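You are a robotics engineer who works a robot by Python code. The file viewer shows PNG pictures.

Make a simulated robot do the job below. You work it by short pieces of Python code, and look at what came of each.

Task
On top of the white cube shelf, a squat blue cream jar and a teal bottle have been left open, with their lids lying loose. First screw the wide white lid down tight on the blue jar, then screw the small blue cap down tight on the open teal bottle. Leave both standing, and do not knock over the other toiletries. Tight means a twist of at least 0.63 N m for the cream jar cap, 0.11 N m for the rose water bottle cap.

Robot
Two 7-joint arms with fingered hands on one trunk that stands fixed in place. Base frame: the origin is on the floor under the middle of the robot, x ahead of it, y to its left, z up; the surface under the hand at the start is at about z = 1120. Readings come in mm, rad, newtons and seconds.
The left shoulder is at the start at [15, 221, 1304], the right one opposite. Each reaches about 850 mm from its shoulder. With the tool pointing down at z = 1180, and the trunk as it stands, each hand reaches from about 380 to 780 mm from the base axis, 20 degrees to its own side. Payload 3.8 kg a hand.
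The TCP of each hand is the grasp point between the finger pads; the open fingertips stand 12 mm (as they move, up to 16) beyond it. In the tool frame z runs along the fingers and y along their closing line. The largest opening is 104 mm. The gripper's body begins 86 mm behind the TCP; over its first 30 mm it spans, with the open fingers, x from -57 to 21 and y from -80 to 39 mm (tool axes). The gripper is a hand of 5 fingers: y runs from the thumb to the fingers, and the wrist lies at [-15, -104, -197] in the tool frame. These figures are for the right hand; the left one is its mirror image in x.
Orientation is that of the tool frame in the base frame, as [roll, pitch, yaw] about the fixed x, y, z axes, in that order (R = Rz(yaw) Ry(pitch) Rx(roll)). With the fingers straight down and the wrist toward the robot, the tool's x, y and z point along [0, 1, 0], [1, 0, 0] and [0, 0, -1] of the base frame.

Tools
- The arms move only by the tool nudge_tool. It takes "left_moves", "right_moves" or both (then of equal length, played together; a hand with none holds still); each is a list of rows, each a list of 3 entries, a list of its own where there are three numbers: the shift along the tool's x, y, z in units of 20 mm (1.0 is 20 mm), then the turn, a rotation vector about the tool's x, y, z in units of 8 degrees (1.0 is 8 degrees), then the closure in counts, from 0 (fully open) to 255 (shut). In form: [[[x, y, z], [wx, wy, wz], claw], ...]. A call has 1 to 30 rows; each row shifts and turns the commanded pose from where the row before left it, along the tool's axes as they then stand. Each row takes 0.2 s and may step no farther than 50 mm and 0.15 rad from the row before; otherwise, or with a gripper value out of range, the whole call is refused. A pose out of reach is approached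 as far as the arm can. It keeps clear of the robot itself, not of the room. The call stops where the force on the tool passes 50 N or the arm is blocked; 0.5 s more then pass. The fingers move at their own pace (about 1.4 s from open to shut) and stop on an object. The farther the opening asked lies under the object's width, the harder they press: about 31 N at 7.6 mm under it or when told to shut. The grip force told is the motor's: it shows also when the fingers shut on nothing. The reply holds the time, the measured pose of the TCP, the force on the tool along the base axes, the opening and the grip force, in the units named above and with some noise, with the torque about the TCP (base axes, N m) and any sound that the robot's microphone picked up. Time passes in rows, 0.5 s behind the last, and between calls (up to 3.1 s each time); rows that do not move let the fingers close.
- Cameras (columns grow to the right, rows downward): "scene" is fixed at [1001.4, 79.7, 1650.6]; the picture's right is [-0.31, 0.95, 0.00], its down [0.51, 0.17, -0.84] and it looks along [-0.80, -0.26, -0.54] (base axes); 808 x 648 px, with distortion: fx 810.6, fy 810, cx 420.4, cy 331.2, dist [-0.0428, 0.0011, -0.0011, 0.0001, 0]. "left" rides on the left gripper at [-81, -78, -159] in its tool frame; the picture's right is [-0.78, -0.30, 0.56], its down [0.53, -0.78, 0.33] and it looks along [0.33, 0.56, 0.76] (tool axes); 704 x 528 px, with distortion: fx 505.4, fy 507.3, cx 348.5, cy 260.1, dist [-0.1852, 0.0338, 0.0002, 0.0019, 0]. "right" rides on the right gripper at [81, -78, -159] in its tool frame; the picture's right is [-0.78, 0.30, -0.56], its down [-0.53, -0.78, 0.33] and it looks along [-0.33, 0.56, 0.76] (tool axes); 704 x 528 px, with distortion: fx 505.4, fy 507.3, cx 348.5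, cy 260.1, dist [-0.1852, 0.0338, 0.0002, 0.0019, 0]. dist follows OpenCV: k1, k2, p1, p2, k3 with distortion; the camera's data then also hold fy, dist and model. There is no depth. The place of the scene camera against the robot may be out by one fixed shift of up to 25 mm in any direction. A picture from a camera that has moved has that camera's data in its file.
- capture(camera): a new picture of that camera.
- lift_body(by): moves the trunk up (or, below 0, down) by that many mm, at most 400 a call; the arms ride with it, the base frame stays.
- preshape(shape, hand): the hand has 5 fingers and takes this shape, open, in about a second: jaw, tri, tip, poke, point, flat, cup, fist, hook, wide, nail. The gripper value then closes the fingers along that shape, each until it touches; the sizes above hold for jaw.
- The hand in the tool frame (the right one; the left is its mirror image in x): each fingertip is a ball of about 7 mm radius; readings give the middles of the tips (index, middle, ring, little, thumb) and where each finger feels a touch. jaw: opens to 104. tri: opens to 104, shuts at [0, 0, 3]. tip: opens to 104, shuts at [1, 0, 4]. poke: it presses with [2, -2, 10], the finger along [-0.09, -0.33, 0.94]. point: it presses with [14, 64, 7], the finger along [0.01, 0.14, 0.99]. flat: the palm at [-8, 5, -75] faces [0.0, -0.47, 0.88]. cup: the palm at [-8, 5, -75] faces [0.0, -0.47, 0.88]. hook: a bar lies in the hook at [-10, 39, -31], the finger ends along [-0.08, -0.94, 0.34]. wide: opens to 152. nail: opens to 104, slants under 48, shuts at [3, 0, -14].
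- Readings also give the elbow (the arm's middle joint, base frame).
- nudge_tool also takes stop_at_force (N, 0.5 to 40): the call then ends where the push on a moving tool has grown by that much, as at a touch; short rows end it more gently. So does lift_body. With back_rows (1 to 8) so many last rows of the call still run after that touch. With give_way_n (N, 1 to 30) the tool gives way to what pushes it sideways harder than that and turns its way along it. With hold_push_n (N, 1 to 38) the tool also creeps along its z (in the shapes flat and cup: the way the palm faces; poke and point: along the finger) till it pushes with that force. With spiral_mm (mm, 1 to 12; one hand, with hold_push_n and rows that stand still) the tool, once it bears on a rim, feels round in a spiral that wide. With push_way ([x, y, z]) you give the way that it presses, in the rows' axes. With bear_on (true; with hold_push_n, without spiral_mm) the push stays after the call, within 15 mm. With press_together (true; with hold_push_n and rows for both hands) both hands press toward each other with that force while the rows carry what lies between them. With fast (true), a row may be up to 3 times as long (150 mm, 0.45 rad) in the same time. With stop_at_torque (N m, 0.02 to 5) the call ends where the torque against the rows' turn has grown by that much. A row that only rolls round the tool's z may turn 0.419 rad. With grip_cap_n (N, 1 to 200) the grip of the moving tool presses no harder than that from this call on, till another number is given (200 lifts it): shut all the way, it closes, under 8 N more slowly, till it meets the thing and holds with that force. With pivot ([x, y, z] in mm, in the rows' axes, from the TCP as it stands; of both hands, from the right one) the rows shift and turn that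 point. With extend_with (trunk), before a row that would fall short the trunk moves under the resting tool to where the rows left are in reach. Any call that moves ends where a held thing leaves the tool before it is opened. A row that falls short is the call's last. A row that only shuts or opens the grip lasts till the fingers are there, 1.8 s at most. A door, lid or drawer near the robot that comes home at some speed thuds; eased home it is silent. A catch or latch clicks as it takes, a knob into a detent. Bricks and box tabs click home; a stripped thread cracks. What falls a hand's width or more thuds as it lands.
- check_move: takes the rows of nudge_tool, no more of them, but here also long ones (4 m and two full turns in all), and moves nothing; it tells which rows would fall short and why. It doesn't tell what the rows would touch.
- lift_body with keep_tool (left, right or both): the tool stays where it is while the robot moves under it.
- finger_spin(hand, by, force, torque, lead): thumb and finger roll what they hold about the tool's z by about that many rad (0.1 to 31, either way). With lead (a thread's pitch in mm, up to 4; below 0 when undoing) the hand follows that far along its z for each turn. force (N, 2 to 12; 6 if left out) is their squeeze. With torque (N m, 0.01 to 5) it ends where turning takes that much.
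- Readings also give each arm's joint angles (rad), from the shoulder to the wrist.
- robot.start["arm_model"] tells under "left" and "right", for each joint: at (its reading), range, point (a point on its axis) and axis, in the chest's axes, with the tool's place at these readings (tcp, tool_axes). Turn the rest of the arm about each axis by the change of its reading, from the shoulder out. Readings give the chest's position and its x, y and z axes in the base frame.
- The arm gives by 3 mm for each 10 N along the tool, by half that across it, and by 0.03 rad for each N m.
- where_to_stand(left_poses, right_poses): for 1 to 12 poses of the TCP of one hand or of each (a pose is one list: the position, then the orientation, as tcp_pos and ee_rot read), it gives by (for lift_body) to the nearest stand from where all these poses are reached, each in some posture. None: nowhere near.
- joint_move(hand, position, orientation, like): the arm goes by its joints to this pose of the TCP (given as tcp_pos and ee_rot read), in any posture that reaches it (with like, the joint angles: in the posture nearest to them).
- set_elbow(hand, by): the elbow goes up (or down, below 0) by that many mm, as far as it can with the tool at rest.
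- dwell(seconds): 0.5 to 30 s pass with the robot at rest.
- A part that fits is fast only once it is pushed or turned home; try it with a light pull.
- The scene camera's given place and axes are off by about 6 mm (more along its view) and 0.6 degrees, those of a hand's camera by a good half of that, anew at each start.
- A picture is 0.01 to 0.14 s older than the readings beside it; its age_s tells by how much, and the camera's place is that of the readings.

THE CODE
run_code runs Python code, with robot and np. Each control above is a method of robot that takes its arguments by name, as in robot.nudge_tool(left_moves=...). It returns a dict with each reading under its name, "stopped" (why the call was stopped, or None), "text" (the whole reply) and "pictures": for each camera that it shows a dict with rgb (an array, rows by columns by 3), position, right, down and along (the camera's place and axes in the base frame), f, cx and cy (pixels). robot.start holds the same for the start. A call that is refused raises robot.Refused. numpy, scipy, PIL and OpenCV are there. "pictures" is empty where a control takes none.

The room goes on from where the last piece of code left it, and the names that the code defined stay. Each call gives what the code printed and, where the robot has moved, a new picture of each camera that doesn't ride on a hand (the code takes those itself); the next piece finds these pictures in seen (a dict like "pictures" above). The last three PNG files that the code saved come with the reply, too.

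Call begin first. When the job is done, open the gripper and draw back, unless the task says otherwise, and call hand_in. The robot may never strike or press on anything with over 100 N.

Request:
begin()

```text
The code runs in /workdir/runs/start0.
t: 0.0
left_tcp_pos: [465.8, 112.9, 1398.9]
left_ee_rot: [3.141, 0.002, 1.573]
left_ft_force: [0.2, 0.8, 0.0]
left_ft_torque: [-0.02, 0.0, 0.02]
left_width: 103.7
left_finger_force: 0.1
left_shape: jaw
left_fingertips: [[-6.2, 57.8, 3.5], [11.1, 58.9, 3.6], [28.2, 60.3, -0.5], [42.5, 57.2, -19.4], [-0.1, -58.8, 2.3]]
left_joint angles: [1.85, 0.579, -1.005, 1.665, 1.264, -1.93, 0.939]
left_elbow: [258.8, 360.0, 1384.8]
right_tcp_pos: [393.6, -299.0, 1444.9]
right_ee_rot: [3.141, -0.001, 1.571]
right_ft_force: [0.4, 0.3, -0.2]
right_ft_torque: [0.02, -0.01, 0.01]
right_width: 103.5
right_finger_force: 0.1
right_shape: jaw
right_fingertips: [[6.4, 57.4, 2.5], [-11.9, 58.8, 3.4], [-28.7, 59.8, 0.5], [-41.7, 57.1, -19.3], [-0.1, -59.0, 1.9]]
right_joint angles: [0.021, 2.154, 0.698, 1.745, 2.016, -1.464, 0.518]
right_elbow: [38.8, -454.6, 1481.2]
trunk travel left (down, up): [-375.0, 81.0]
chest position: [-24.3, 0.7, 1305.1]
chest axes: [[0.9998, 0.0004, -0.019], [-0.0004, 1.0, 0.0], [0.019, 0.0, 0.9998]]
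at 0 s; pictures: scene
```

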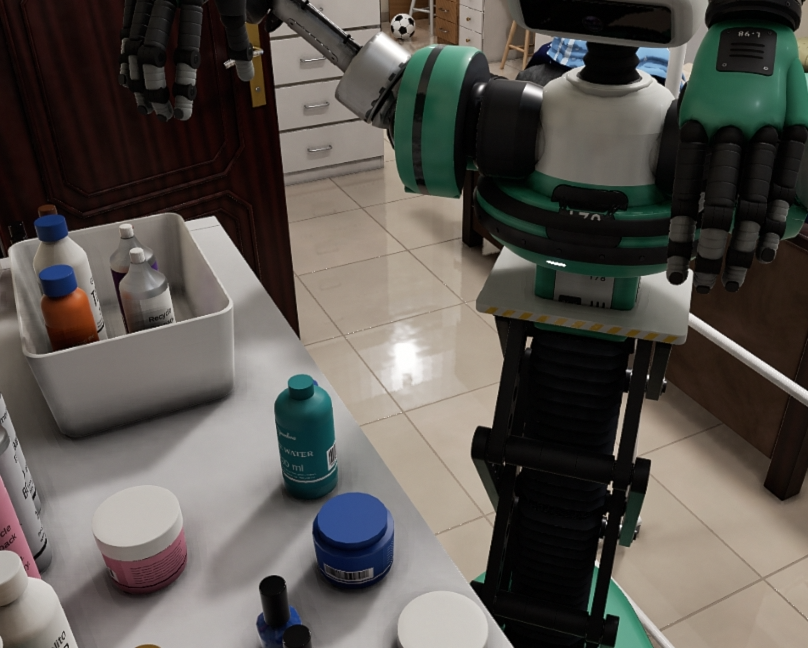

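```python
from PIL import Image
import cv2, json
print(robot.start.keys())
print(robot.start['arm_model'])
def cap(c, name=None):
    r = robot.capture(camera=c)
    p = r['pictures'][c]
    Image.fromarray(p['rgb']).save(name or f'{c}.png')
    return p
pl=cap('left'); pr=cap('right'); ps=cap('scene','s.png')
for p in (pl,pr,ps):
    print({k:v for k,v in p.items() if k!='rgb'})
Image.fromarray(ps['rgb'][330:648,200:560]).resize((1080,954),Image.LANCZOS).save('s.png')
```

```text
dict_keys(['stopped', 'text', 't', 'left_tcp_pos', 'left_ee_rot', 'left_ft_force', 'left_ft_torque', 'left_width', 'left_finger_force', 'left_shape', 'left_fingertips', 'left_joint angles', 'left_elbow', 'right_tcp_pos', 'right_ee_rot', 'right_ft_force', 'right_ft_torque', 'right_width', 'right_finger_force', 'right_shape', 'right_fingertips', 'right_joint angles', 'right_elbow', 'trunk travel left (down, up)', 'chest position', 'chest axes', 'pictures', 'arm_model'])
{'left': {'at': [1.84953, 0.57893, -1.00461, 1.66435, 1.26362, -1.92999, 0.93916], 'range': [[-1.15192, 2.96706], [-0.40143, 2.56563], [-2.56563, 2.56563], [0.03491, 2.51327], [-2.86234, 2.86234], [-2.00713, 2.00713], [-3.00197, 3.00197]], 'point': [[39.8, 152.1, 0.2], [39.8, 221.2, 0.2], [110.3, 269.1, 20.4], [283.5, 360.1, 86.5], [331.1, 295.0, 160.0], [380.1, 126.8, 298.0], [414.0, 126.8, 254.7]], 'axis': [[0.0, -1.0, 0.0], [-0.2753, 0.0, 0.9614], [-0.8047, -0.5472, -0.2304], [0.5145, -0.4491, -0.7305], [-0.2198, 0.7544, -0.6186], [-0.6344, -0.5922, -0.4968], [-0.6165, 0.0, 0.7873]], 'slides': [False, False, False, False, False, False, False], 'tcp': [488.2, 111.7, 102.7], 'tool_axes': [[-0.0017, 1.0, -0.0014], [0.9998, 0.0017, 0.0185], [0.0185, -0.0013, -0.9998]]}, 'right': {'at': [0.02182, 2.15286, 0.69778, 1.7455, 2.01586,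 -1.46451, 0.51906], 'range': [[-1.15192, 2.96706], [-0.40143, 2.56563], [-2.56563, 2.56563], [0.03491, 2.51327], [-2.86234, 2.86234], [-2.00713, 2.00713], [-3.00197, 3.00197]], 'point': [[39.8, -152.0, 0.3], [39.8, -221.0, 0.3], [38.7, -294.2, 48.4], [58.6, -454.5, 177.2], [140.3, -425.3, 243.2], [306.4, -315.3, 343.4], [340.4, -315.3, 300.1]], 'axis': [[0.0, -1.0, 0.0], [-0.9998, 0.0, -0.0219], [-0.012, -0.8353, 0.5497], [-0.6564, 0.4213, 0.6258], [0.7449, 0.4931, 0.4494], [0.3902, -0.8684, 0.306], [0.6171, 0.0, -0.7869]], 'slides': [False, False, False, False, False, False, False], 'tcp': [414.7, -300.3, 148.2], 'tool_axes': [[0.0002, 1.0, 0.0002], [0.9998, -0.0002, 0.0193], [0.0193, 0.0001, -0.9998]]}}
{'position': array([ 387.4,   32.1, 1556.8]), 'right': array([-0.2946, -0.7782, -0.5545]), 'down': array([-0.7779,  0.5324, -0.3339]), 'along': array([ 0.5551,  0.333 , -0.7623]), 'f': 505.4, 'cx': 348.5, 'cy': 260.1, 'fy': 507.3, 'dist': array([-0.1852,  0.0338,  0.0002,  0.0019,  0.    ]), 'model': 'radial', 'age_s': 0.066}
{'position': array([ 315.9, -218.9, 1602.9]), 'right': array([ 0.2958, -0.7759,  0.5572]), 'down': array([-0.7764, -0.5351, -0.333 ]), 'along': array([ 0.5566, -0.3341, -0.7607]), 'f': 505.4, 'cx': 348.5, 'cy': 260.1, 'fy': 507.3, 'dist': array([-0.1852,  0.0338,  0.0002,  0.0019,  0.    ]), 'model': 'radial', 'age_s': 0.08}
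{'position': array([1001.4,   79.7, 1650.6]), 'right': array([-0.3119,  0.9501,  0.    ]), 'down': array([ 0.5142,  0.1688, -0.8409]), 'along': array([-0.7989, -0.2623, -0.5412]), 'f': 810.6, 'cx': 420.4, 'cy': 331.2, 'fy': 810.0, 'dist': array([-0.0428,  0.0011, -0.0011,  0.0001,  0.    ]), 'model': 'radial', 'age_s': 0.085}
at 0 s; pictures: left.png, right.png, s.png
```

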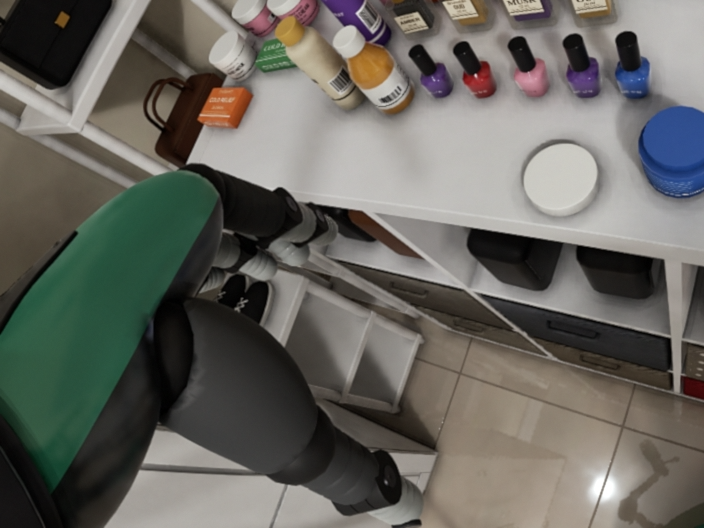

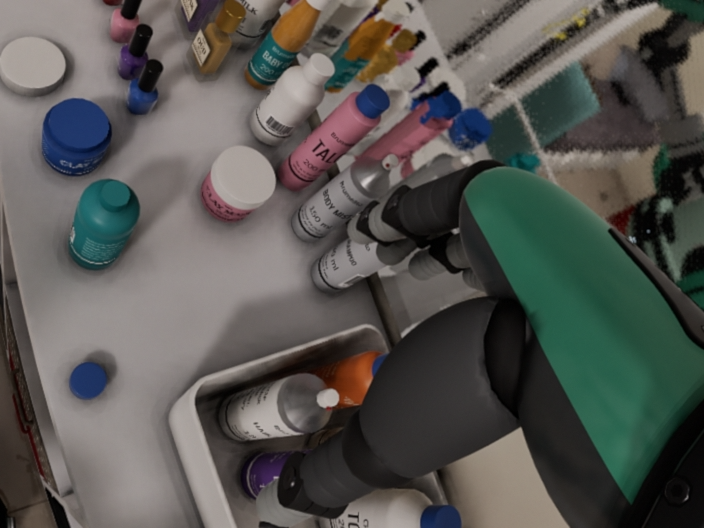

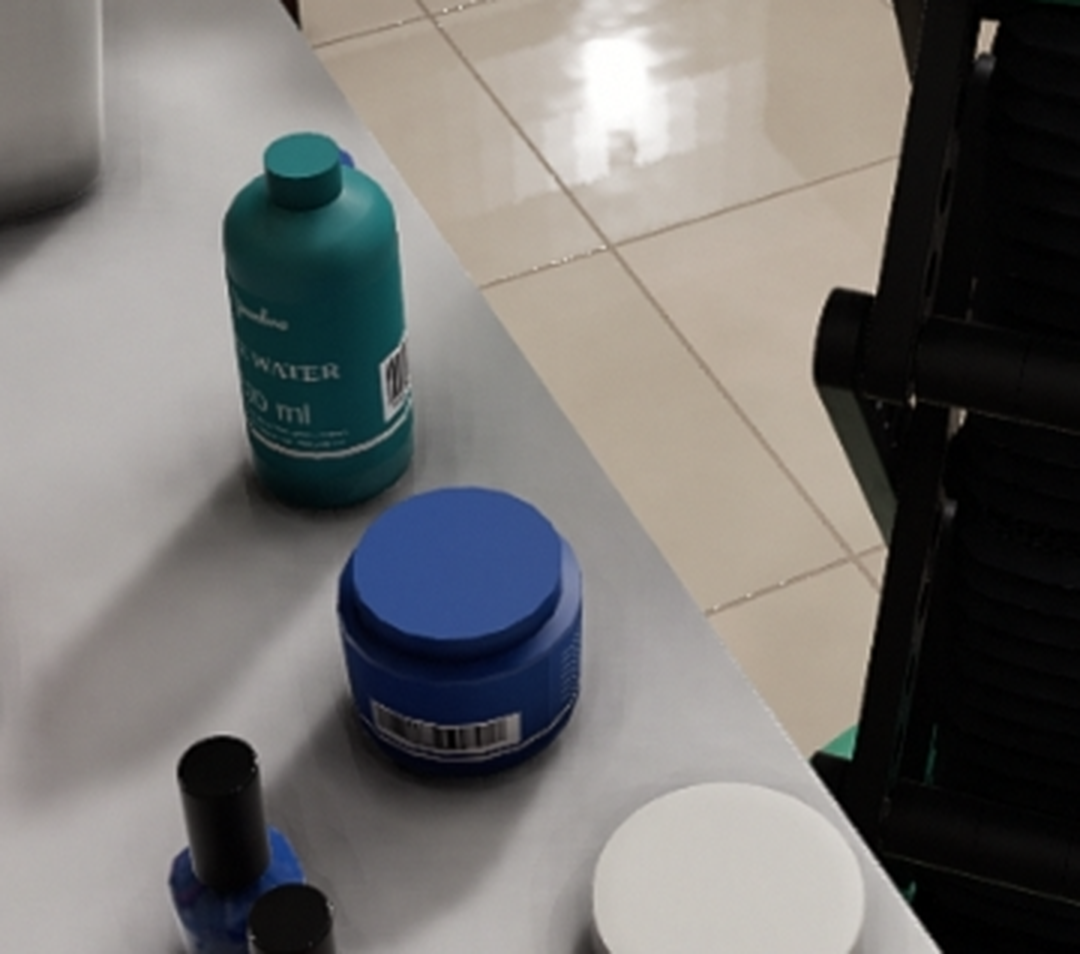

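```python
from scipy.spatial.transform import Rotation as Rot
from scipy.optimize import least_squares
np.set_printoptions(precision=3, suppress=True, linewidth=150)
def KD(p):
    return np.array([[p['f'],0,p['cx']],[0,p['fy'],p['cy']],[0,0,1.]]), np.array(p['dist'],float)
def Rc(p):
    M=np.array([p['right'],p['down'],p['along']]).T
    u,s,vt=np.linalg.svd(M); return u@vt
def ray(p,u,v):
    K,D=KD(p)
    x=cv2.undistortPointsIter(np.array([[[u,v]]],float),K,D,None,None,(3,100,1e-9))[0,0]
    d=Rc(p)@np.array([x[0],x[1],1.]); return np.array(p['position'],float), d/np.linalg.norm(d)
def onz(p,u,v,z):
    o,d=ray(p,u,v); return o+d*(z-o[2])/d[2]
def proj(p,X):
    K,D=KD(p); X=np.atleast_2d(np.array(X,float))
    Y=(X-p['position'])@Rc(p)
    return cv2.projectPoints(Y.reshape(-1,1,3),np.zeros(3),np.zeros(3),K,D)[0].reshape(-1,2)
def tri(obs):
    A=np.zeros((3,3));b=np.zeros(3)
    rs=[ray(p,u,v) for p,u,v in obs]
    for o,d in rs:
        M=np.eye(3)-np.outer(d,d);A+=M;b+=M@o
    X=np.linalg.solve(A,b)
    return X,[round(float(np.linalg.norm(np.cross(X-o,d))),1) for o,d in rs]
def crop(p,box,s,name,pts=None):
    im=Image.fromarray(p['rgb']).crop(box); im=im.resize((im.width*s,im.height*s),Image.BICUBIC)
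    a=np.array(im)
    if pts is not None:
        for u,v in pts:
            cv2.circle(a,(int(round((u-box[0]+.5)*s-.5)),int(round((v-box[1]+.5)*s-.5))),1,(255,0,0),-1)
    Image.fromarray(a).save(name)
pl0,pr0,ps0=pl,pr,ps
print('jar top',tri([(ps,352.5,517.5),(pr,77,124),(pl,680,137)]))
print('jar top',tri([(pr,77,124),(pl,680,137)]))
print('lid top',tri([(ps,443,626),(pr,32,63),(pl,561,176)]))
print('lid top',tri([(pr,32,63),(pl,561,176)]))
print('bottle top',tri([(ps,301,382),(pr,117,193)]))
print('cap',onz(pr,88,379,1135))
crop(pr,(0,20,260,420),3,'a.png'); crop(pl,(450,20,704,260),4,'b.png')
```

```text
jar top (array([ 581.202, -105.34 , 1178.186]), [9.3, 4.6, 5.6])
jar top (array([ 582.308, -100.714, 1173.688]), [1.3, 1.3])
lid top (array([ 631.019,  -16.053, 1144.085]), [7.9, 3.4, 5.3])
lid top (array([ 633.65 ,  -11.141, 1138.563]), [1.2, 1.2])
bottle top (array([ 508.355, -182.442, 1245.342]), [5.3, 5.3])
cap [ 396.527 -235.026 1135.   ]
at 0 s; pictures: a.png, b.png
```

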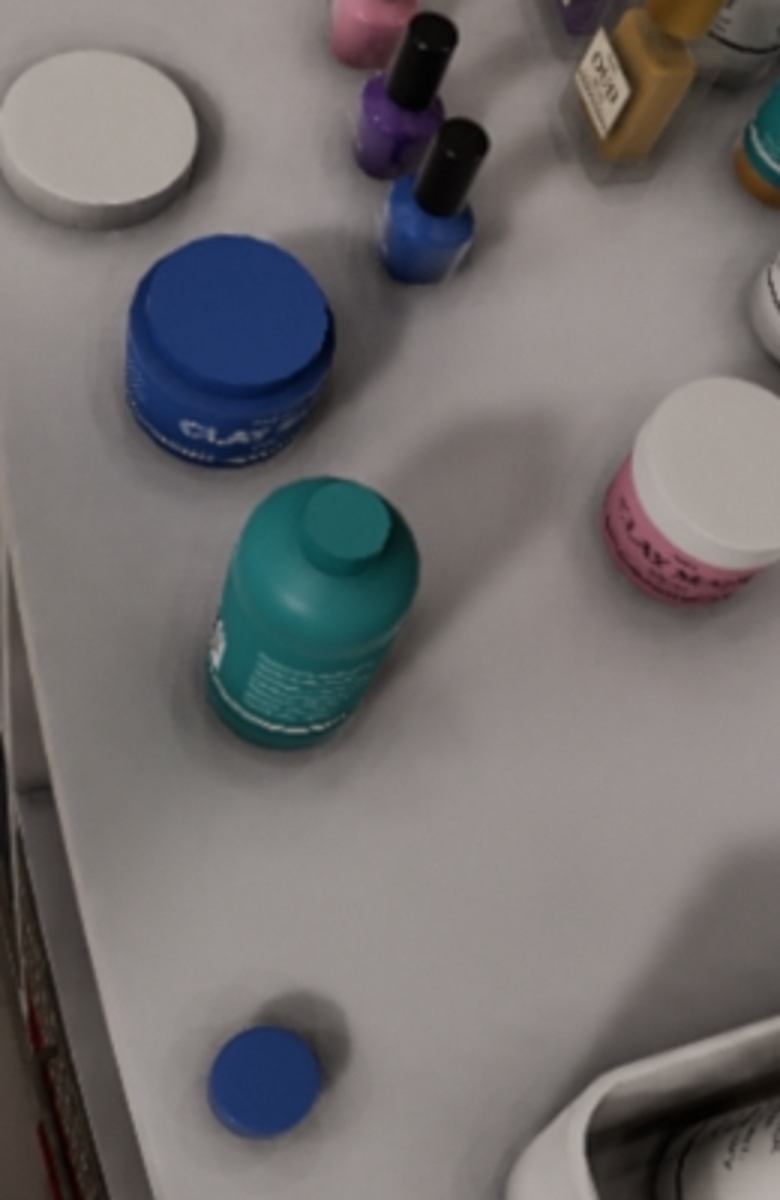

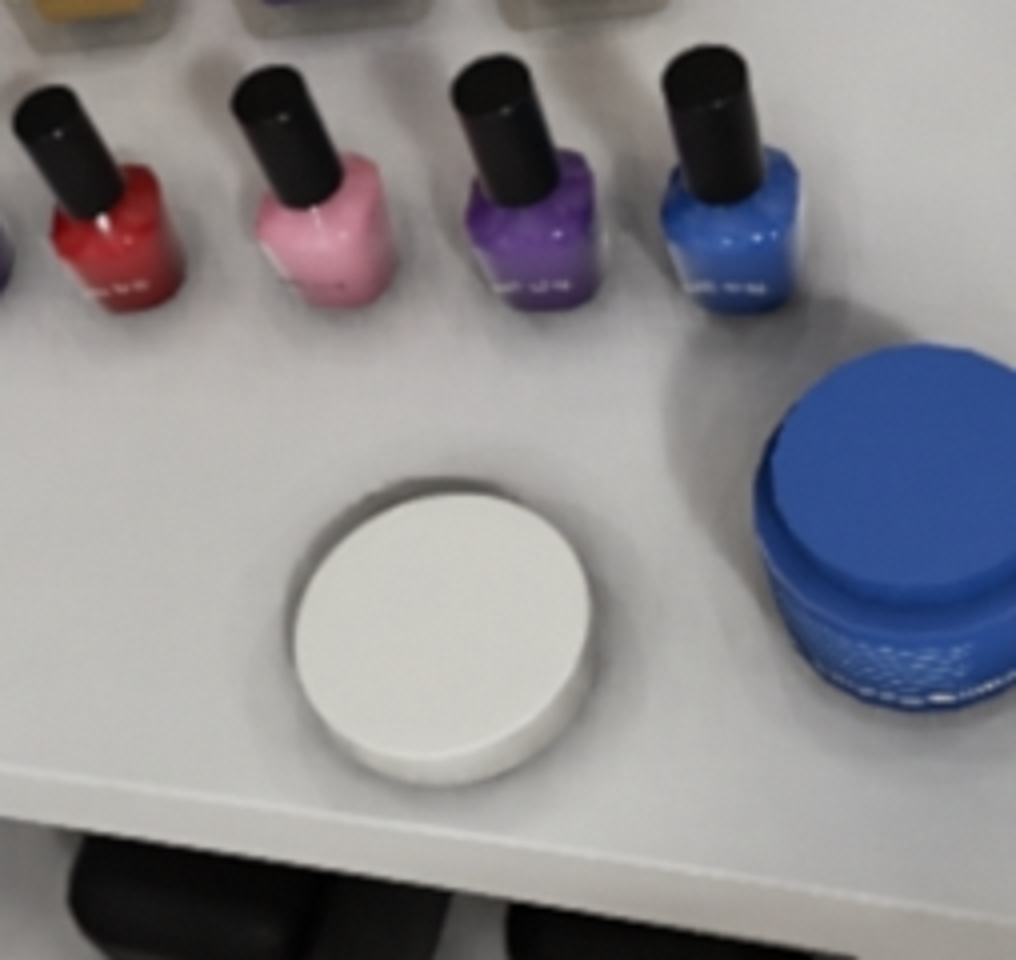

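```python
def ortho(p,z,x0=300,x1=950,y0=-500,y1=300,s=1.2):
    xs=np.arange(x1,x0,-1/s); ys=np.arange(y1,y0,-1/s)
    X,Y=np.meshgrid(xs,ys,indexing='ij')
    P=np.stack([X.ravel(),Y.ravel(),np.full(X.size,z)],1)
    Yc=(P-p['position'])@Rc(p)
    x=Yc[:,0]/Yc[:,2];y=Yc[:,1]/Yc[:,2];r2=x*x+y*y
    k1,k2,p1,p2,k3=p['dist']
    f=1+k1*r2+k2*r2*r2
    u=p['f']*(x*f+2*p1*x*y+p2*(r2+2*x*x))+p['cx']; v=p['fy']*(y*f+p1*(r2+2*y*y)+2*p2*x*y)+p['cy']
    u[(r2>1.6)|(Yc[:,2]<0)]=-10
    im=cv2.remap(p['rgb'],u.reshape(X.shape).astype(np.float32),v.reshape(X.shape).astype(np.float32),cv2.INTER_CUBIC)
    return im
def grid(im,x0=300,x1=950,y0=-500,y1=300,s=1.2,st=100):
    im=im.copy()
    for x in range(int(np.ceil(x0/st))*st,int(x1),st):
        r=int((x1-x)*s); cv2.line(im,(0,r),(im.shape[1],r),(255,255,0),1); cv2.putText(im,str(x),(2,r-2),0,.45,(255,0,0),1)
    for y in range(int(np.ceil(y0/st))*st,int(y1),st):
        c=int((y1-y)*s); cv2.line(im,(c,0),(c,im.shape[0]),(255,255,0),1); cv2.putText(im,str(y),(c+2,12),0,.45,(255,0,0),1)
    return im
for n,p in (('a',pl),('b',pr),('c',ps)):
    Image.fromarray(grid(ortho(p,1120))).save(n+'.png')
print('blue polish top',tri([(pr,153.5,66),(pl,626.5,39)]), tri([(ps,272.7,584),(pl,626.5,39)]))
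print('purple polish top',tri([(pr,143.5,31),(pl,573.5,41)]))
print('pink jar top',tri([(pr,243,177),(ps,137,515)]))
```

```text
blue polish top (array([ 677.51 , -121.581, 1193.09 ]), [1.0, 1.0]) (array([ 677.389, -127.709, 1198.084]), [7.3, 7.3])
purple polish top (array([ 709.584,  -88.127, 1192.926]), [1.3, 1.3])
pink jar top (array([ 637.585, -266.764, 1184.15 ]), [7.6, 7.6])
at 0 s; pictures: a.png, b.png, c.png
```

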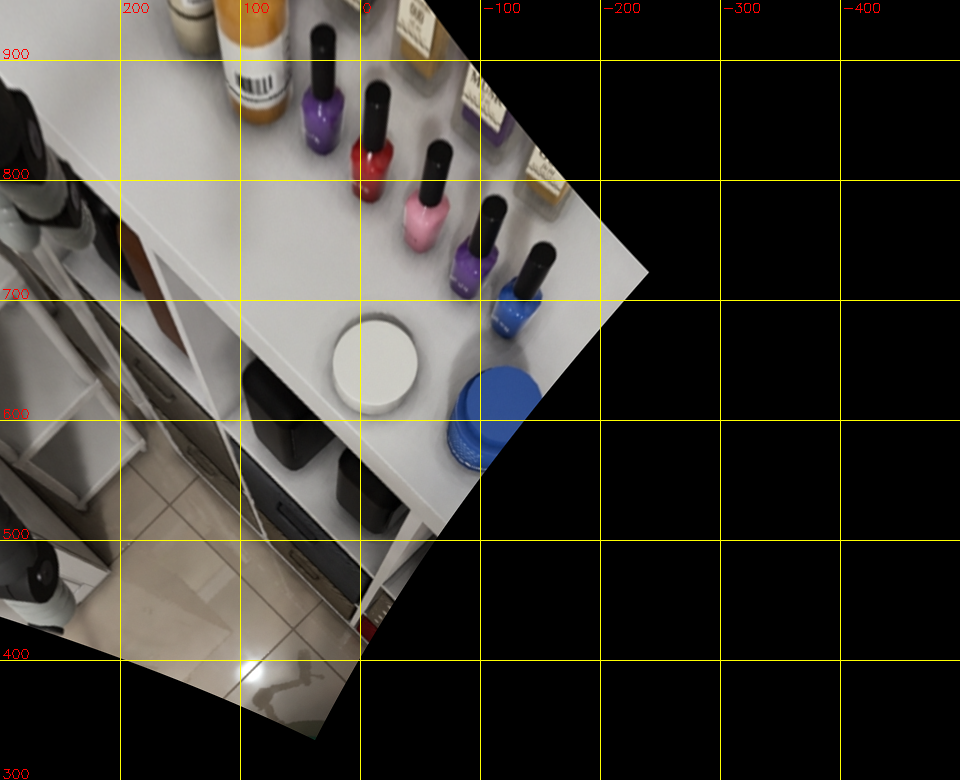

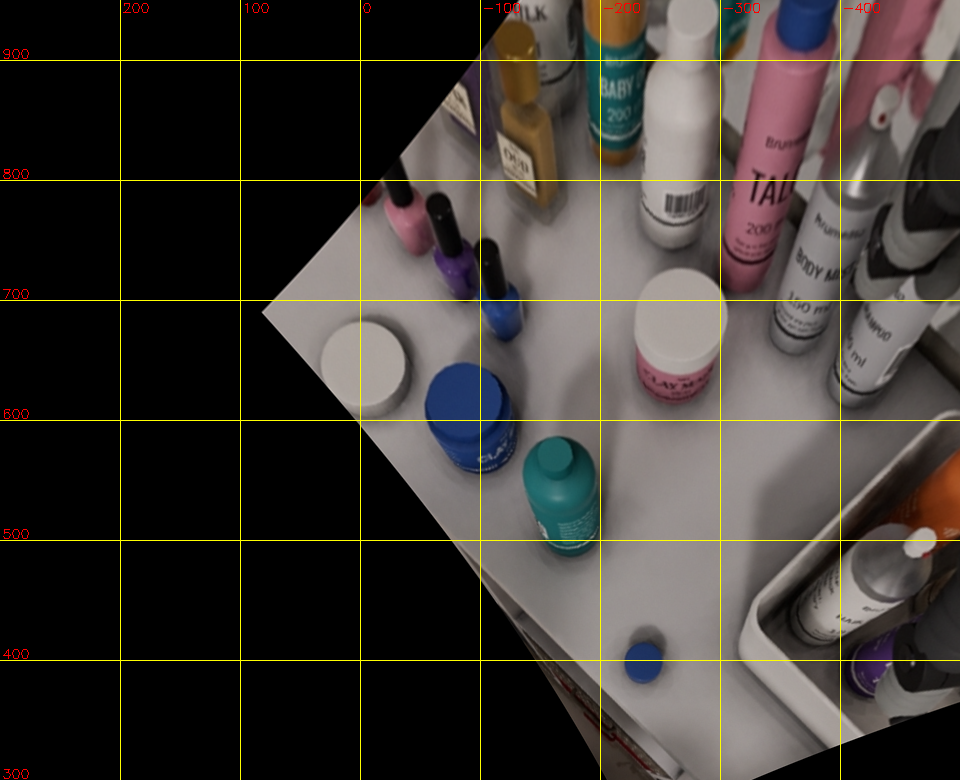

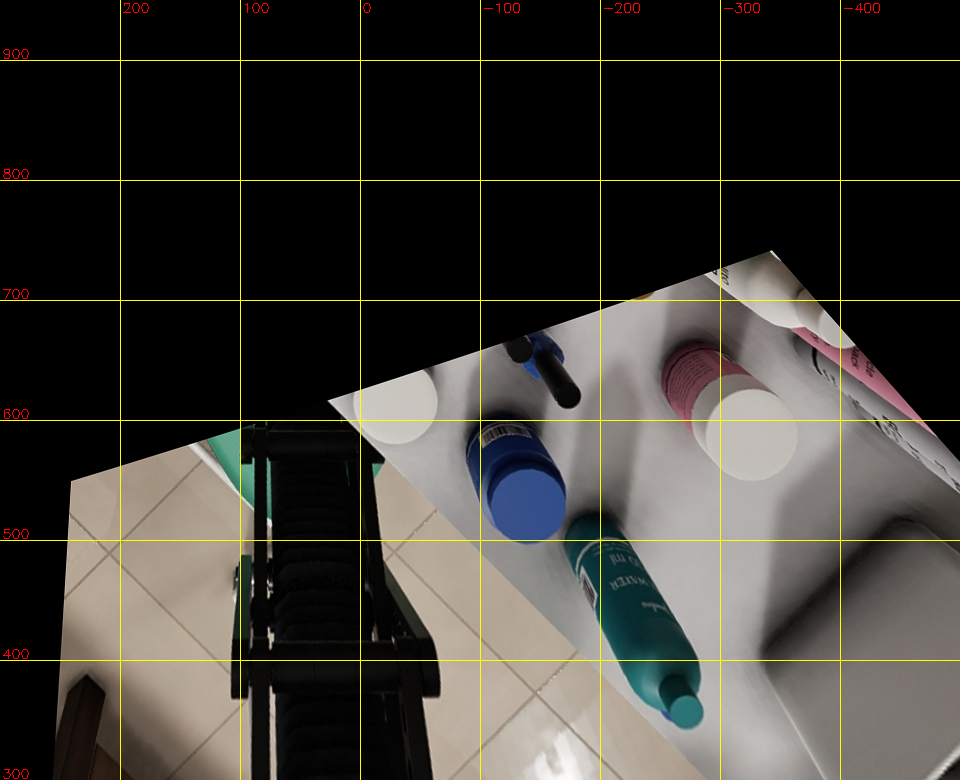

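```python
for sh in ('tri','tip'):
    r=robot.preshape(shape=sh,hand='left'); print(sh,r['left_fingertips'],r['left_width'])
    r=robot.nudge_tool(left_moves=[[[0,0,0],[0,0,0],80]]); print(sh,r['left_fingertips'],r['left_width'])
    cap('left',sh+'.png')
    p=cap('scene','tmp.jpg')
    r=robot.nudge_tool(left_moves=[[[0,0,0],[0,0,0],0]])
print(r['text'])
```

```text
tri [[-8.9, 57.4, 3.5], [9.8, 59.2, 3.9], [24.6, -7.8, -53.0], [37.1, -8.6, -55.3], [-0.1, -58.8, 2.3]] 102.0
tri [[-9.0, 41.5, 4.2], [7.9, 41.3, 3.9], [24.8, -6.5, -54.7], [37.1, -7.9, -61.5], [0.0, -43.2, 3.1]] 69.7
tip [[0.2, 59.2, 1.8], [8.9, -3.7, -41.3], [24.8, -6.5, -54.7], [37.1, -7.9, -61.5], [0.1, -60.0, 2.5]] 92.6
tip [[0.1, 40.7, 3.9], [9.3, -3.9, -46.9], [24.8, -6.5, -54.7], [36.6, -8.2, -61.3], [0.2, -43.4, 2.9]] 72.7
t: 15.0
left_tcp_pos: [465.8, 112.7, 1398.9]
left_ee_rot: [3.141, 0.002, 1.573]
left_ft_force: [0.3, -0.1, -0.5]
left_mean force: [0.1, 0.01, 0.03]
left_ft_torque: [-0.02, 0.02, 0.0]
left_width: 98.6
left_finger_force: 0.0
left_shape: tip
left_fingertips: [[-0.2, 58.2, 1.7], [9.3, -3.9, -46.9], [24.8, -6.5, -54.7], [36.6, -8.2, -61.3], [0.5, -59.2, 2.0]]
left_joint angles: [1.85, 0.579, -1.005, 1.665, 1.264, -1.93, 0.939]
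left_elbow: [258.8, 360.0, 1384.8]
right_tcp_pos: [393.5, -299.1, 1444.9]
right_ee_rot: [3.141, -0.001, 1.571]
right_ft_force: [-1.1, 0.5, 0.1]
right_mean force: [0.01, 0.09, 0.01]
right_ft_torque: [-0.01, 0.0, 0.0]
right_width: 103.5
right_finger_force: 0.0
right_shape: jaw
right_fingertips: [[6.4, 57.4, 2.5], [-11.9, 58.8, 3.4], [-28.7, 59.8, 0.5], [-41.7, 57.1, -19.3], [-0.1, -59.0, 1.9]]
right_joint angles: [0.021, 2.154, 0.698, 1.745, 2.016, -1.464, 0.518]
right_elbow: [38.8, -454.6, 1481.2]
left joints allow a turn about the tool's z of: [2.094, -1.571]
trunk travel left (down, up): [-375.0, 81.0]
chest position: [-24.4, 0.7, 1305.1]
chest axes: [[0.9998, 0.0, -0.019], [0.0, 1.0, 0.0001], [0.019, -0.0001, 0.9998]]
at 15 s; pictures: scene, tri.png, tip.png
```

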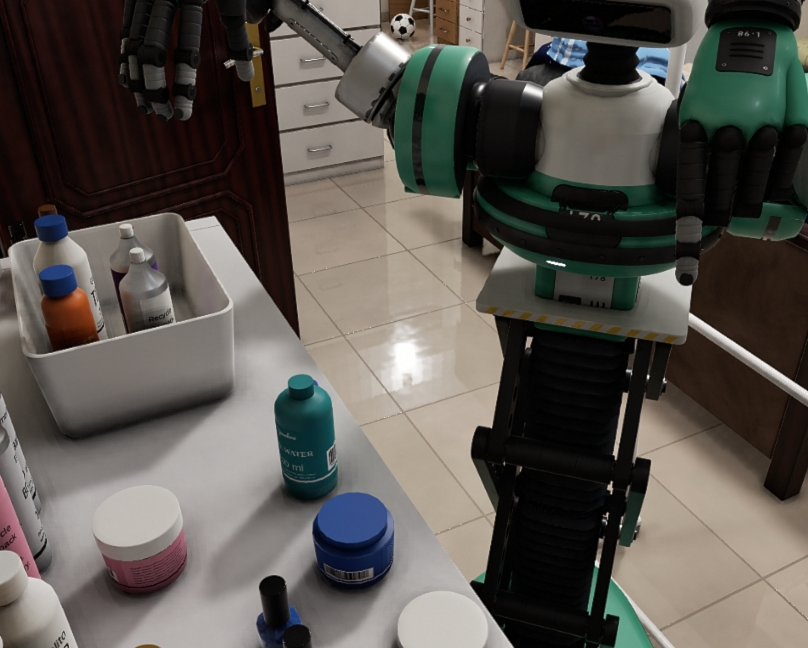

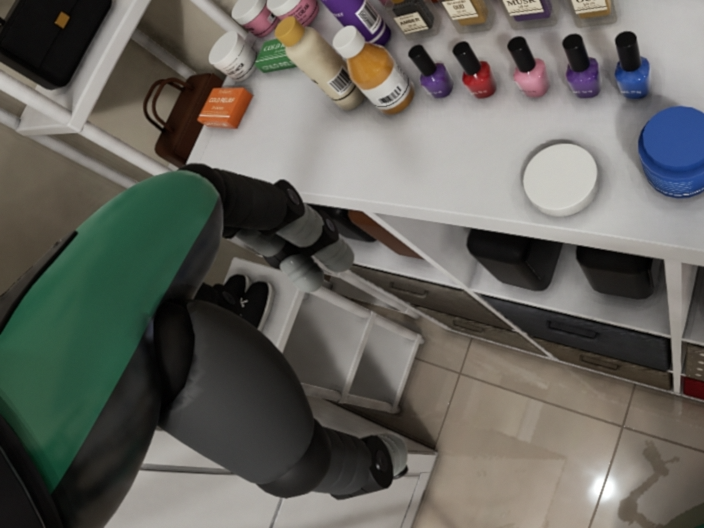

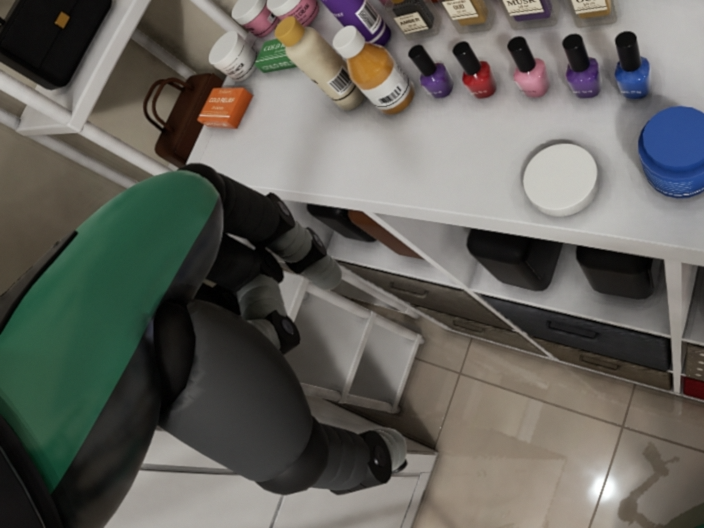

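```python
S={}
def upd(r):
    S.update({k:v for k,v in r.items() if k not in('pictures',)}); return r
upd(r)
CL={'left':0,'right':0}
def pose(h):
    return np.array(S[h+'_tcp_pos'],float), Rot.from_euler('xyz',S[h+'_ee_rot']).as_matrix()
def eul(R): return [float(a) for a in Rot.from_matrix(R).as_euler('xyz')]
def Rdown(az):
    # fingers down, wrist (-y of tool) toward azimuth az (deg)
    a=np.radians(az); y=-np.array([np.cos(a),np.sin(a),0]); z=np.array([0,0,-1.]); return np.array([np.cross(y,z),y,z]).T
def Rside(head,pitch):
    # left hand, thumb up-right handshake; tool z heading 'head' deg, pitched down
    a=np.radians(head);p=np.radians(pitch)
    z=np.array([np.cos(a)*np.cos(p),np.sin(a)*np.cos(p),-np.sin(p)]); y=np.array([-np.sin(a),np.cos(a),0]); return np.array([np.cross(y,z),y,z]).T
def rows_between(p0,R0,p1,R1,claw,step=25,astep=0.1,n=None):
    rv=Rot.from_matrix(R0.T@R1).as_rotvec()
    if n is None: n=int(max(1,np.ceil(np.linalg.norm(p1-p0)/step),np.ceil(np.linalg.norm(rv)/astep)))
    rows=[];R=R0.copy(); dR=Rot.from_rotvec(rv/n).as_matrix()
    for i in range(n):
        d=R.T@((p1-p0)/n)
        rows.append([[float(x) for x in d/20],[float(x) for x in np.degrees(rv/n)/8],int(claw)]); R=R@dR
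    return rows
def brief(h):
    p,R=pose(h)
    print(h,'t',S['t'],'pos',p,'rot',S[h+'_ee_rot'],'F',S[h+'_ft_force'],'T',S[h+'_ft_torque'],'w',S[h+'_width'],'grip',S[h+'_finger_force'],'stopped',S['stopped'])
def nudge(h,rows,**kw):
    r=upd(robot.nudge_tool(**{h+'_moves':rows},**kw)); CL[h]=rows[-1][2]
    for l in r['text'].split('\n'):
        if any(w in l.lower() for w in('sound','short','stop','heard','click','crack','thud')): print('   !',l)
    return r
def goto(h,p1,R1=None,claw=None,step=25,astep=0.1,q=False,**kw):
    p0,R0=pose(h)
    if R1 is None: R1=R0
    if claw is None: claw=CL[h]
    rows=rows_between(p0,R0,np.array(p1,float),R1,claw,step,astep)
    for i in range(0,len(rows),30):
        r=nudge(h,rows[i:i+30],**kw)
        if r['stopped']: break
    if not q: brief(h)
    return r
def check(h,wps):
    p0,R0=pose(h); rows=[]
    for p1,R1 in wps:
        p1=np.array(p1,float); rows+=rows_between(p0,R0,p1,R1,CL[h],n=1); p0,R0=p1,R1
    r=robot.check_move(**{h+'_moves':rows}); return r
r=upd(robot.lift_body(by=75)); print(r['text'])
for az in (300,270,240,210,180,150):
    print(az, check('right',[([500,-200,1400],Rdown(200)),([582,-101,1300],Rdown(az)),([582,-101,1170],Rdown(az))])['text'])
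```

```text
t: 16.5
left_tcp_pos: [467.3, 111.4, 1471.0]
left_ee_rot: [-3.141, 0.002, 1.575]
left_ft_force: [-1.1, -1.3, 0.0]
left_ft_torque: [-0.02, -0.01, -0.02]
left_width: 98.6
left_finger_force: 0.0
left_shape: tip
left_fingertips: [[-0.2, 58.2, 1.7], [9.3, -3.9, -46.9], [24.8, -6.5, -54.7], [36.6, -8.2, -61.3], [0.5, -59.2, 2.0]]
left_joint angles: [1.731, 0.511, -0.869, 1.646, 1.141, -2.011, 0.89]
left_elbow: [269.3, 344.2, 1440.0]
right_tcp_pos: [393.1, -301.4, 1519.9]
right_ee_rot: [3.141, -0.001, 1.571]
right_ft_force: [-0.2, 0.1, 0.4]
right_ft_torque: [0.02, 0.0, 0.04]
right_width: 103.5
right_finger_force: 0.0
right_shape: jaw
right_fingertips: [[6.4, 57.4, 2.5], [-11.9, 58.8, 3.4], [-28.7, 59.8, 0.5], [-41.7, 57.1, -19.3], [-0.1, -59.0, 1.9]]
right_joint angles: [0.031, 2.194, 0.634, 1.73, 2.054, -1.422, 0.494]
right_elbow: [26.4, -446.3, 1562.8]
trunk travel left (down, up): [-450.0, 6.0]
chest position: [-29.2, -1.0, 1378.2]
chest axes: [[1.0, 0.0, -0.0006], [0.0, 1.0, 0.0001], [0.0006, -0.0001, 1.0]]
300 right hand would fall short: row 2, 3 (row 2: joint 1, 2 at its end (1 is at the shoulder); short by 59.0 mm and 0.628 rad; no clear posture reaches the last pose from here; it does with the tool turned by [0.262, -0.454, 0.0] rad about the base axes; with extend_with the robot looks for a place from which the rows are in reach)
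right fingertips at the last pose, as now bent (base frame): [[548.0, -53.0, 1167.0], [562.0, -44.0, 1166.0], [577.0, -35.0, 1170.0], [591.0, -29.0, 1189.0], [611.0, -151.0, 1168.0]]
270 right hand would fall short: row 2, 3 (row 2: joint 1, 2 at its end (1 is at the shoulder); short by 35.0 mm and 0.262 rad; another posture of the arm reaches the last pose; with extend_with the robot looks for a place from which the rows are in reach)
right fingertips at the last pose, as now bent (base frame): [[576.0, -42.0, 1167.0], [593.0, -41.0, 1166.0], [610.0, -41.0, 1170.0], [625.0, -43.0, 1189.0], [582.0, -159.0, 1168.0]]
240 right hand would fall short: row 2, 3 (row 2: joint 1, 2 at its end (1 is at the shoulder); short by 3.0 mm and 0.017 rad; another posture of the arm reaches the last pose; with extend_with the robot looks for a place from which the rows are in reach)
right fingertips at the last pose, as now bent (base frame): [[606.0, -47.0, 1167.0], [621.0, -55.0, 1166.0], [636.0, -63.0, 1170.0], [648.0, -72.0, 1189.0], [552.0, -151.0, 1168.0]]
210 every row is in reach
right fingertips at the last pose, as now bent (base frame): [[629.0, -66.0, 1167.0], [638.0, -80.0, 1166.0], [647.0, -95.0, 1170.0], [653.0, -109.0, 1189.0], [531.0, -130.0, 1168.0]]
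180 right hand would fall short: row 3 (row 3: joint 1, 2 at its end (1 is at the shoulder); short by 86.0 mm and 0.0 rad; another posture of the arm reaches the last pose; with extend_with the robot looks for a place from which the rows are in reach)
right fingertips at the last pose, as now bent (base frame): [[640.0, -94.0, 1167.0], [641.0, -111.0, 1166.0], [641.0, -128.0, 1170.0], [639.0, -143.0, 1189.0], [523.0, -100.0, 1168.0]]
150 right hand would fall short: row 2, 3 (row 2: joint 1, 2 at its end (1 is at the shoulder); short by 38.0 mm and 0.192 rad; another posture of the arm reaches the last pose; with extend_with the robot looks for a place from which the rows are in reach)
right fingertips at the last pose, as now bent (base frame): [[635.0, -124.0, 1167.0], [627.0, -139.0, 1166.0], [619.0, -154.0, 1170.0], [610.0, -166.0, 1189.0], [531.0, -71.0, 1168.0]]
at 16 s; pictures: scene
```

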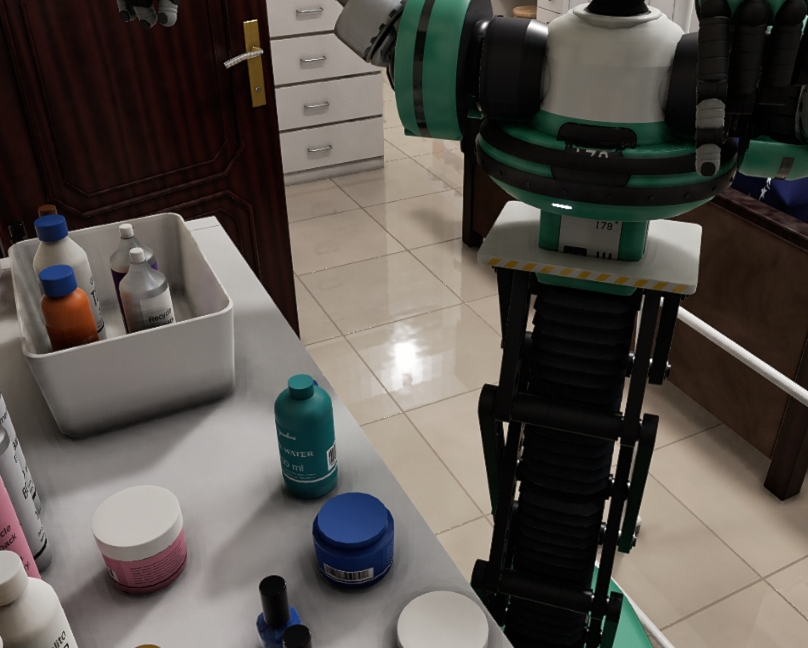

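```python
AM=robot.start['arm_model']
def fk(h,q,chest=None):
    m=AM[h]; R=np.eye(3); t=np.zeros(3); pts=[]
    for i in range(7):
        a=np.array(m['axis'][i]);a=a/np.linalg.norm(a); p=np.array(m['point'][i])
        pts.append(R@p+t)
        Ri=Rot.from_rotvec(a*(q[i]-m['at'][i])).as_matrix()
        t=R@(p-Ri@p)+t; R=R@Ri
    tcp=R@np.array(m['tcp'])+t; Rt=R@np.array(m['tool_axes']).T
    c=np.array(S['chest position']) if chest is None else np.array(chest); C=np.array(S['chest axes']).T
    return C@tcp+c, C@Rt, np.array([C@x+c for x in pts])
for h in('left','right'):
    p,R,pts=fk(h,S[h+'_joint angles']); print(p-pose(h)[0], Rot.from_matrix(R.T@pose(h)[1]).as_rotvec()); print(pts)
def ik(h,p,R,q0,wc=0.05,chest=None):
    rg=np.array(AM[h]['range']); mid=rg.mean(1); half=(rg[:,1]-rg[:,0])/2
    def f(q):
        pp,RR,_=fk(h,q,chest)
        return np.r_[(pp-p)/10,Rot.from_matrix(RR.T@R).as_rotvec()*20,wc*((q-mid)/half)**3*3]
    s=least_squares(f,np.clip(q0,rg[:,0]+1e-3,rg[:,1]-1e-3),bounds=(rg[:,0],rg[:,1]),max_nfev=80)
    pp,RR,pts=fk(h,s.x,chest)
    return s.x,np.linalg.norm(pp-p),np.min(np.minimum(s.x-rg[:,0],rg[:,1]-s.x)),pts
q=np.array([1.2,0.8,-0.8,1.3,1.2,-1.2,0.8])
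rng=np.random.default_rng(0)
rg=np.array(AM['right']['range'])
for az in (300,270,240,210,180,150):
    sols=[]
    for k in range(8):
        q0=rng.uniform(rg[:,0],rg[:,1])*0.8
        x,e,m,pts=ik('right',np.array([582,-101,1172.]),Rdown(az),q0)
        if e<2 and not any(np.abs(x-s[0]).max()<0.3 for s in sols): sols.append((x,m,pts[3]))
    for s in sols: print(az,s[0].round(2),round(s[1],2),s[2].round())
```

```text
[-1.087 -0.099  1.484] [ 0.001 -0.    -0.001]
[[  10.6    151.1   1378.391]
 [  10.6    220.2   1378.398]
 [  86.044  263.01  1390.571]
 [ 269.891  343.329 1439.536]
 [ 316.946  282.618 1517.034]
 [ 361.665  126.331 1669.714]
 [ 394.769  126.365 1625.802]]
[ 0.477 -0.26  -0.593] [0.    0.001 0.001]
[[  10.6   -153.    1378.461]
 [  10.6   -222.    1378.454]
 [   8.997 -293.164 1429.504]
 [  28.798 -448.931 1563.765]
 [ 114.198 -421.724 1625.815]
 [ 288.886 -316.851 1716.451]
 [ 322.09  -316.792 1672.538]]
270 [ 1.3   0.36 -0.96  0.88  1.63 -1.51 -1.15] 0.5 [ 286. -302. 1318.]
270 [ 1.53  0.44 -1.51  0.88 -1.03  1.32  1.93] 0.69 [ 288. -318. 1369.]
270 [ 1.87 -0.37  2.34  0.88  1.53  1.52  1.17] 0.03 [ 284. -135. 1442.]
240 [ 1.28  0.59 -1.13  1.28  1.53 -1.18 -0.47] 0.83 [ 261. -362. 1317.]
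240 [ 1.58  0.64 -1.61  1.28 -1.26  0.95  2.64] 0.36 [ 263. -372. 1380.]
210 [ 1.32  0.66 -1.24  1.52  1.17 -1.11  0.31] 0.9 [ 252. -380. 1325.]
210 [ 0.78  0.13 -0.28  1.52 -2.67  1.59  3.  ] 0.0 [ 235. -251. 1191.]
210 [-1.15  2.57  0.94  1.52  1.72 -0.61  0.39] 0.0 [ 253. -361. 1469.]
180 [ 1.45  0.62 -1.44  1.58  0.93 -1.27  1.02] 0.74 [ 265. -367. 1351.]
150 [ 1.78  0.43 -1.88  1.47 -2.01  1.38 -1.49] 0.62 [ 284. -317. 1427.]
150 [ 1.64  0.45 -1.68  1.47  0.99 -1.49  1.59] 0.52 [ 286. -323. 1393.]
at 16 s; pictures: none, as the robot has not moved
```

```python
qR=np.array([1.32,0.66,-1.24,1.52,1.17,-1.11,0.31])
P=np.array([480,-240,1420.])
x,e,m,pts=ik('right',P,Rdown(200),qR); print(x,e,m,pts[3])
r=upd(robot.joint_move(hand='right',position=P.tolist(),orientation=eul(Rdown(200)),like=x.tolist())); print(r['text'])
V=[]
def view(h,name):
    p=cap(h,name); p['hand']=h; p['tcp'],p['Rt']=pose(h); V.append(p); print('view',len(V)-1); return p
pl0['hand']='left'; pr0['hand']='right'
for p,h in((pl0,'left'),(pr0,'right')):
    p['tcp']=np.array(robot.start[h+'_tcp_pos']); p['Rt']=Rot.from_euler('xyz',robot.start[h+'_ee_rot']).as_matrix(); V.append(p)
view('right','a.png')
qL=np.array(S['left_joint angles'])
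for head in(-30,-45,-60,-75):
  for pit in (15,30):
    x,e,m,pts=ik('left',np.array([582,-101,1147.]),Rside(head,pit),np.array([.5,.3,-.5,1.3,0,0,0])); print(head,pit,x.round(2),round(e,1),round(m,2),pts[3].round(),pts[5].round())
```

```text
[ 1.973  1.062 -1.366  1.717  1.637 -1.478  0.355] 0.0017623028549172614 0.529120650137413 [ 162.622 -462.878 1449.474]
t: 20.2
left_tcp_pos: [466.0, 113.0, 1472.9]
left_ee_rot: [-3.141, 0.002, 1.573]
left_ft_force: [0.5, -0.1, 0.6]
left_ft_torque: [0.01, 0.02, -0.02]
left_width: 98.6
left_finger_force: 0.0
left_shape: tip
left_fingertips: [[0.4, 58.6, 1.7], [9.3, -3.9, -46.9], [24.8, -6.5, -54.7], [36.6, -8.2, -61.3], [0.5, -59.2, 2.0]]
left_joint angles: [1.726, 0.51, -0.866, 1.648, 1.138, -2.012, 0.888]
left_elbow: [270.9, 341.4, 1438.7]
right_tcp_pos: [480.0, -239.6, 1419.3]
right_ee_rot: [3.138, 0.003, 1.923]
right_ft_force: [-0.4, -0.3, -0.4]
right_ft_torque: [-0.02, 0.03, -0.01]
right_width: 103.7
right_finger_force: 0.0
right_shape: jaw
right_fingertips: [[6.4, 57.4, 2.5], [-11.9, 58.8, 3.4], [-28.7, 59.8, 0.5], [-41.7, 57.1, -19.3], [-0.1, -59.0, 1.9]]
right_joint angles: [1.908, 1.058, -1.288, 1.721, 1.604, -1.499, 0.353]
right_elbow: [167.1, -463.4, 1445.5]
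trunk travel left (down, up): [-450.0, 6.0]
chest position: [-30.6, 0.9, 1379.7]
chest axes: [[1.0, 0.0, -0.0004], [0.0, 1.0, 0.0001], [0.0004, -0.0001, 1.0]]
view 2
-30 15 [ 0.53 -0.1  -0.94  1.4   2.27  1.18 -0.49] 0.0 0.3 [ 169.  169. 1139.] [ 361.  -94. 1184.]
-30 30 [ 0.66 -0.1  -0.97  1.41 -0.57 -1.39  2.4 ] 0.0 0.3 [ 200.  168. 1163.] [ 375. -102. 1233.]
-45 15 [ 0.42 -0.01 -0.8   1.54 -0.71 -0.86  2.4 ] 0.0 0.39 [ 148.  197. 1122.] [ 371.  -37. 1184.]
-45 30 [ 0.61  0.03 -0.9   1.56 -0.4  -1.15  2.19] 0.0 0.43 [ 192.  207. 1151.] [ 382.  -49. 1233.]
-60 15 [ 0.42  0.07 -0.7   1.58 -0.31 -0.59  2.04] 0.0 0.48 [ 148.  225. 1121.] [ 394.   15. 1184.]
-60 30 [ 0.61  0.15 -0.85  1.6  -0.11 -0.92  1.94] 0.0 0.55 [ 193.  243. 1152.] [ 402.    1. 1233.]
-75 15 [ 0.54  0.22 -0.75  1.51  0.32 -0.42  1.61] 0.0 0.62 [ 177.  266. 1144.] [ 431.   60. 1184.]
-75 30 [ 0.7   0.26 -0.87  1.55  0.32 -0.71  1.64] 0.0 0.67 [ 209.  277. 1172.] [ 435.   44. 1233.]
at 20 s; pictures: scene, a.png
```

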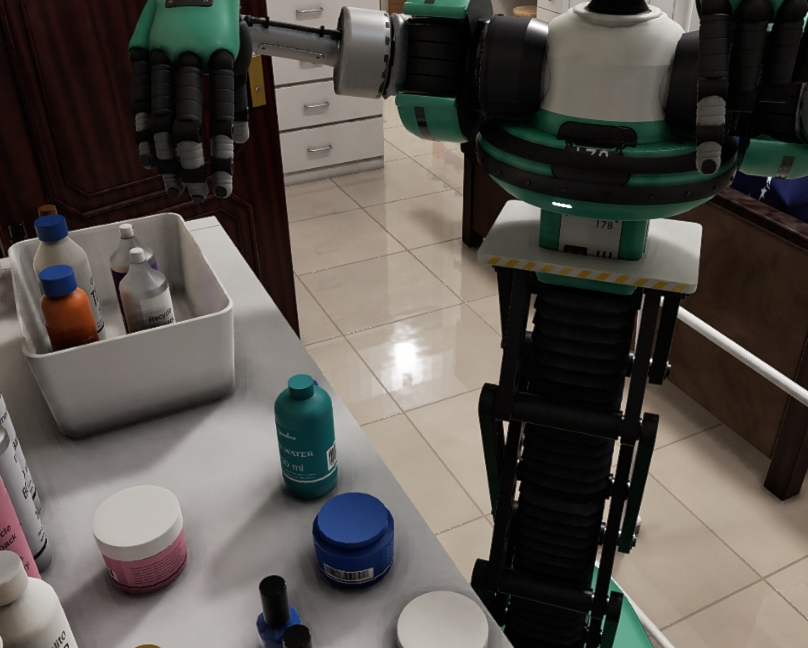

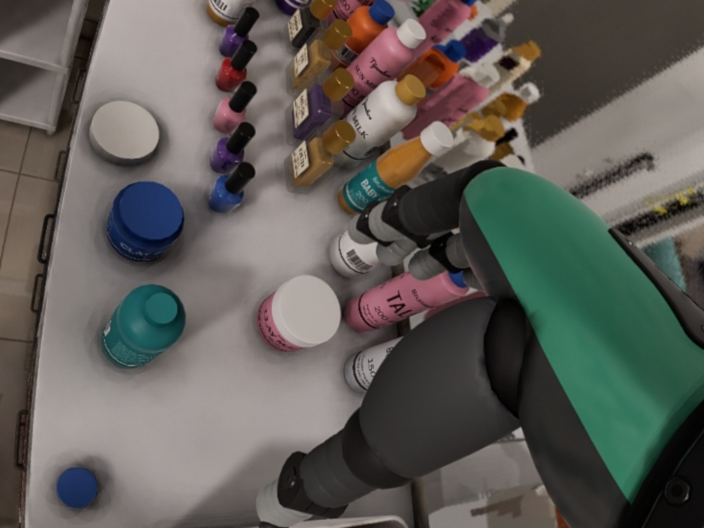

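```python
goto('left',[470,260,1420],Rdown(170))
goto('right',[500,-130,1330],Rdown(200)); view('right','a.png')
goto('right',[570,-90,1300],Rdown(245)); view('right','b.png')
goto('right',[540,-50,1300],Rdown(160)); view('right','c.png')
print(S['right_joint angles'])
```

```text
left t 22.2 pos [ 468.4  258.8 1418.5] rot [3.14, -0.001, 1.396] F [0.8, 0.3, 0.1] T [-0.02, 0.01, -0.01] w 98.6 grip 0.0 stopped None
right t 24.0 pos [ 500.4 -127.7 1332.2] rot [-3.141, 0.001, 1.92] F [0.6, -0.3, -0.5] T [0.02, 0.01, 0.01] w 103.7 grip 0.2 stopped None
view 3
right t 26.6 pos [ 570.   -90.7 1300.1] rot [3.139, -0.001, 2.704] F [0.1, -0.1, 0.0] T [0.05, -0.02, -0.06] w 103.7 grip 0.1 stopped None
view 4
right t 30.2 pos [ 539.   -52.5 1301.2] rot [-3.137, -0.002, 1.218] F [0.6, 0.5, 0.3] T [0.03, -0.02, 0.01] w 103.7 grip 0.1 stopped None
view 5
[1.848, 0.428, -1.578, 1.567, 1.182, -1.618, 1.452]
at 30 s; pictures: scene, a.png, b.png, c.png
```

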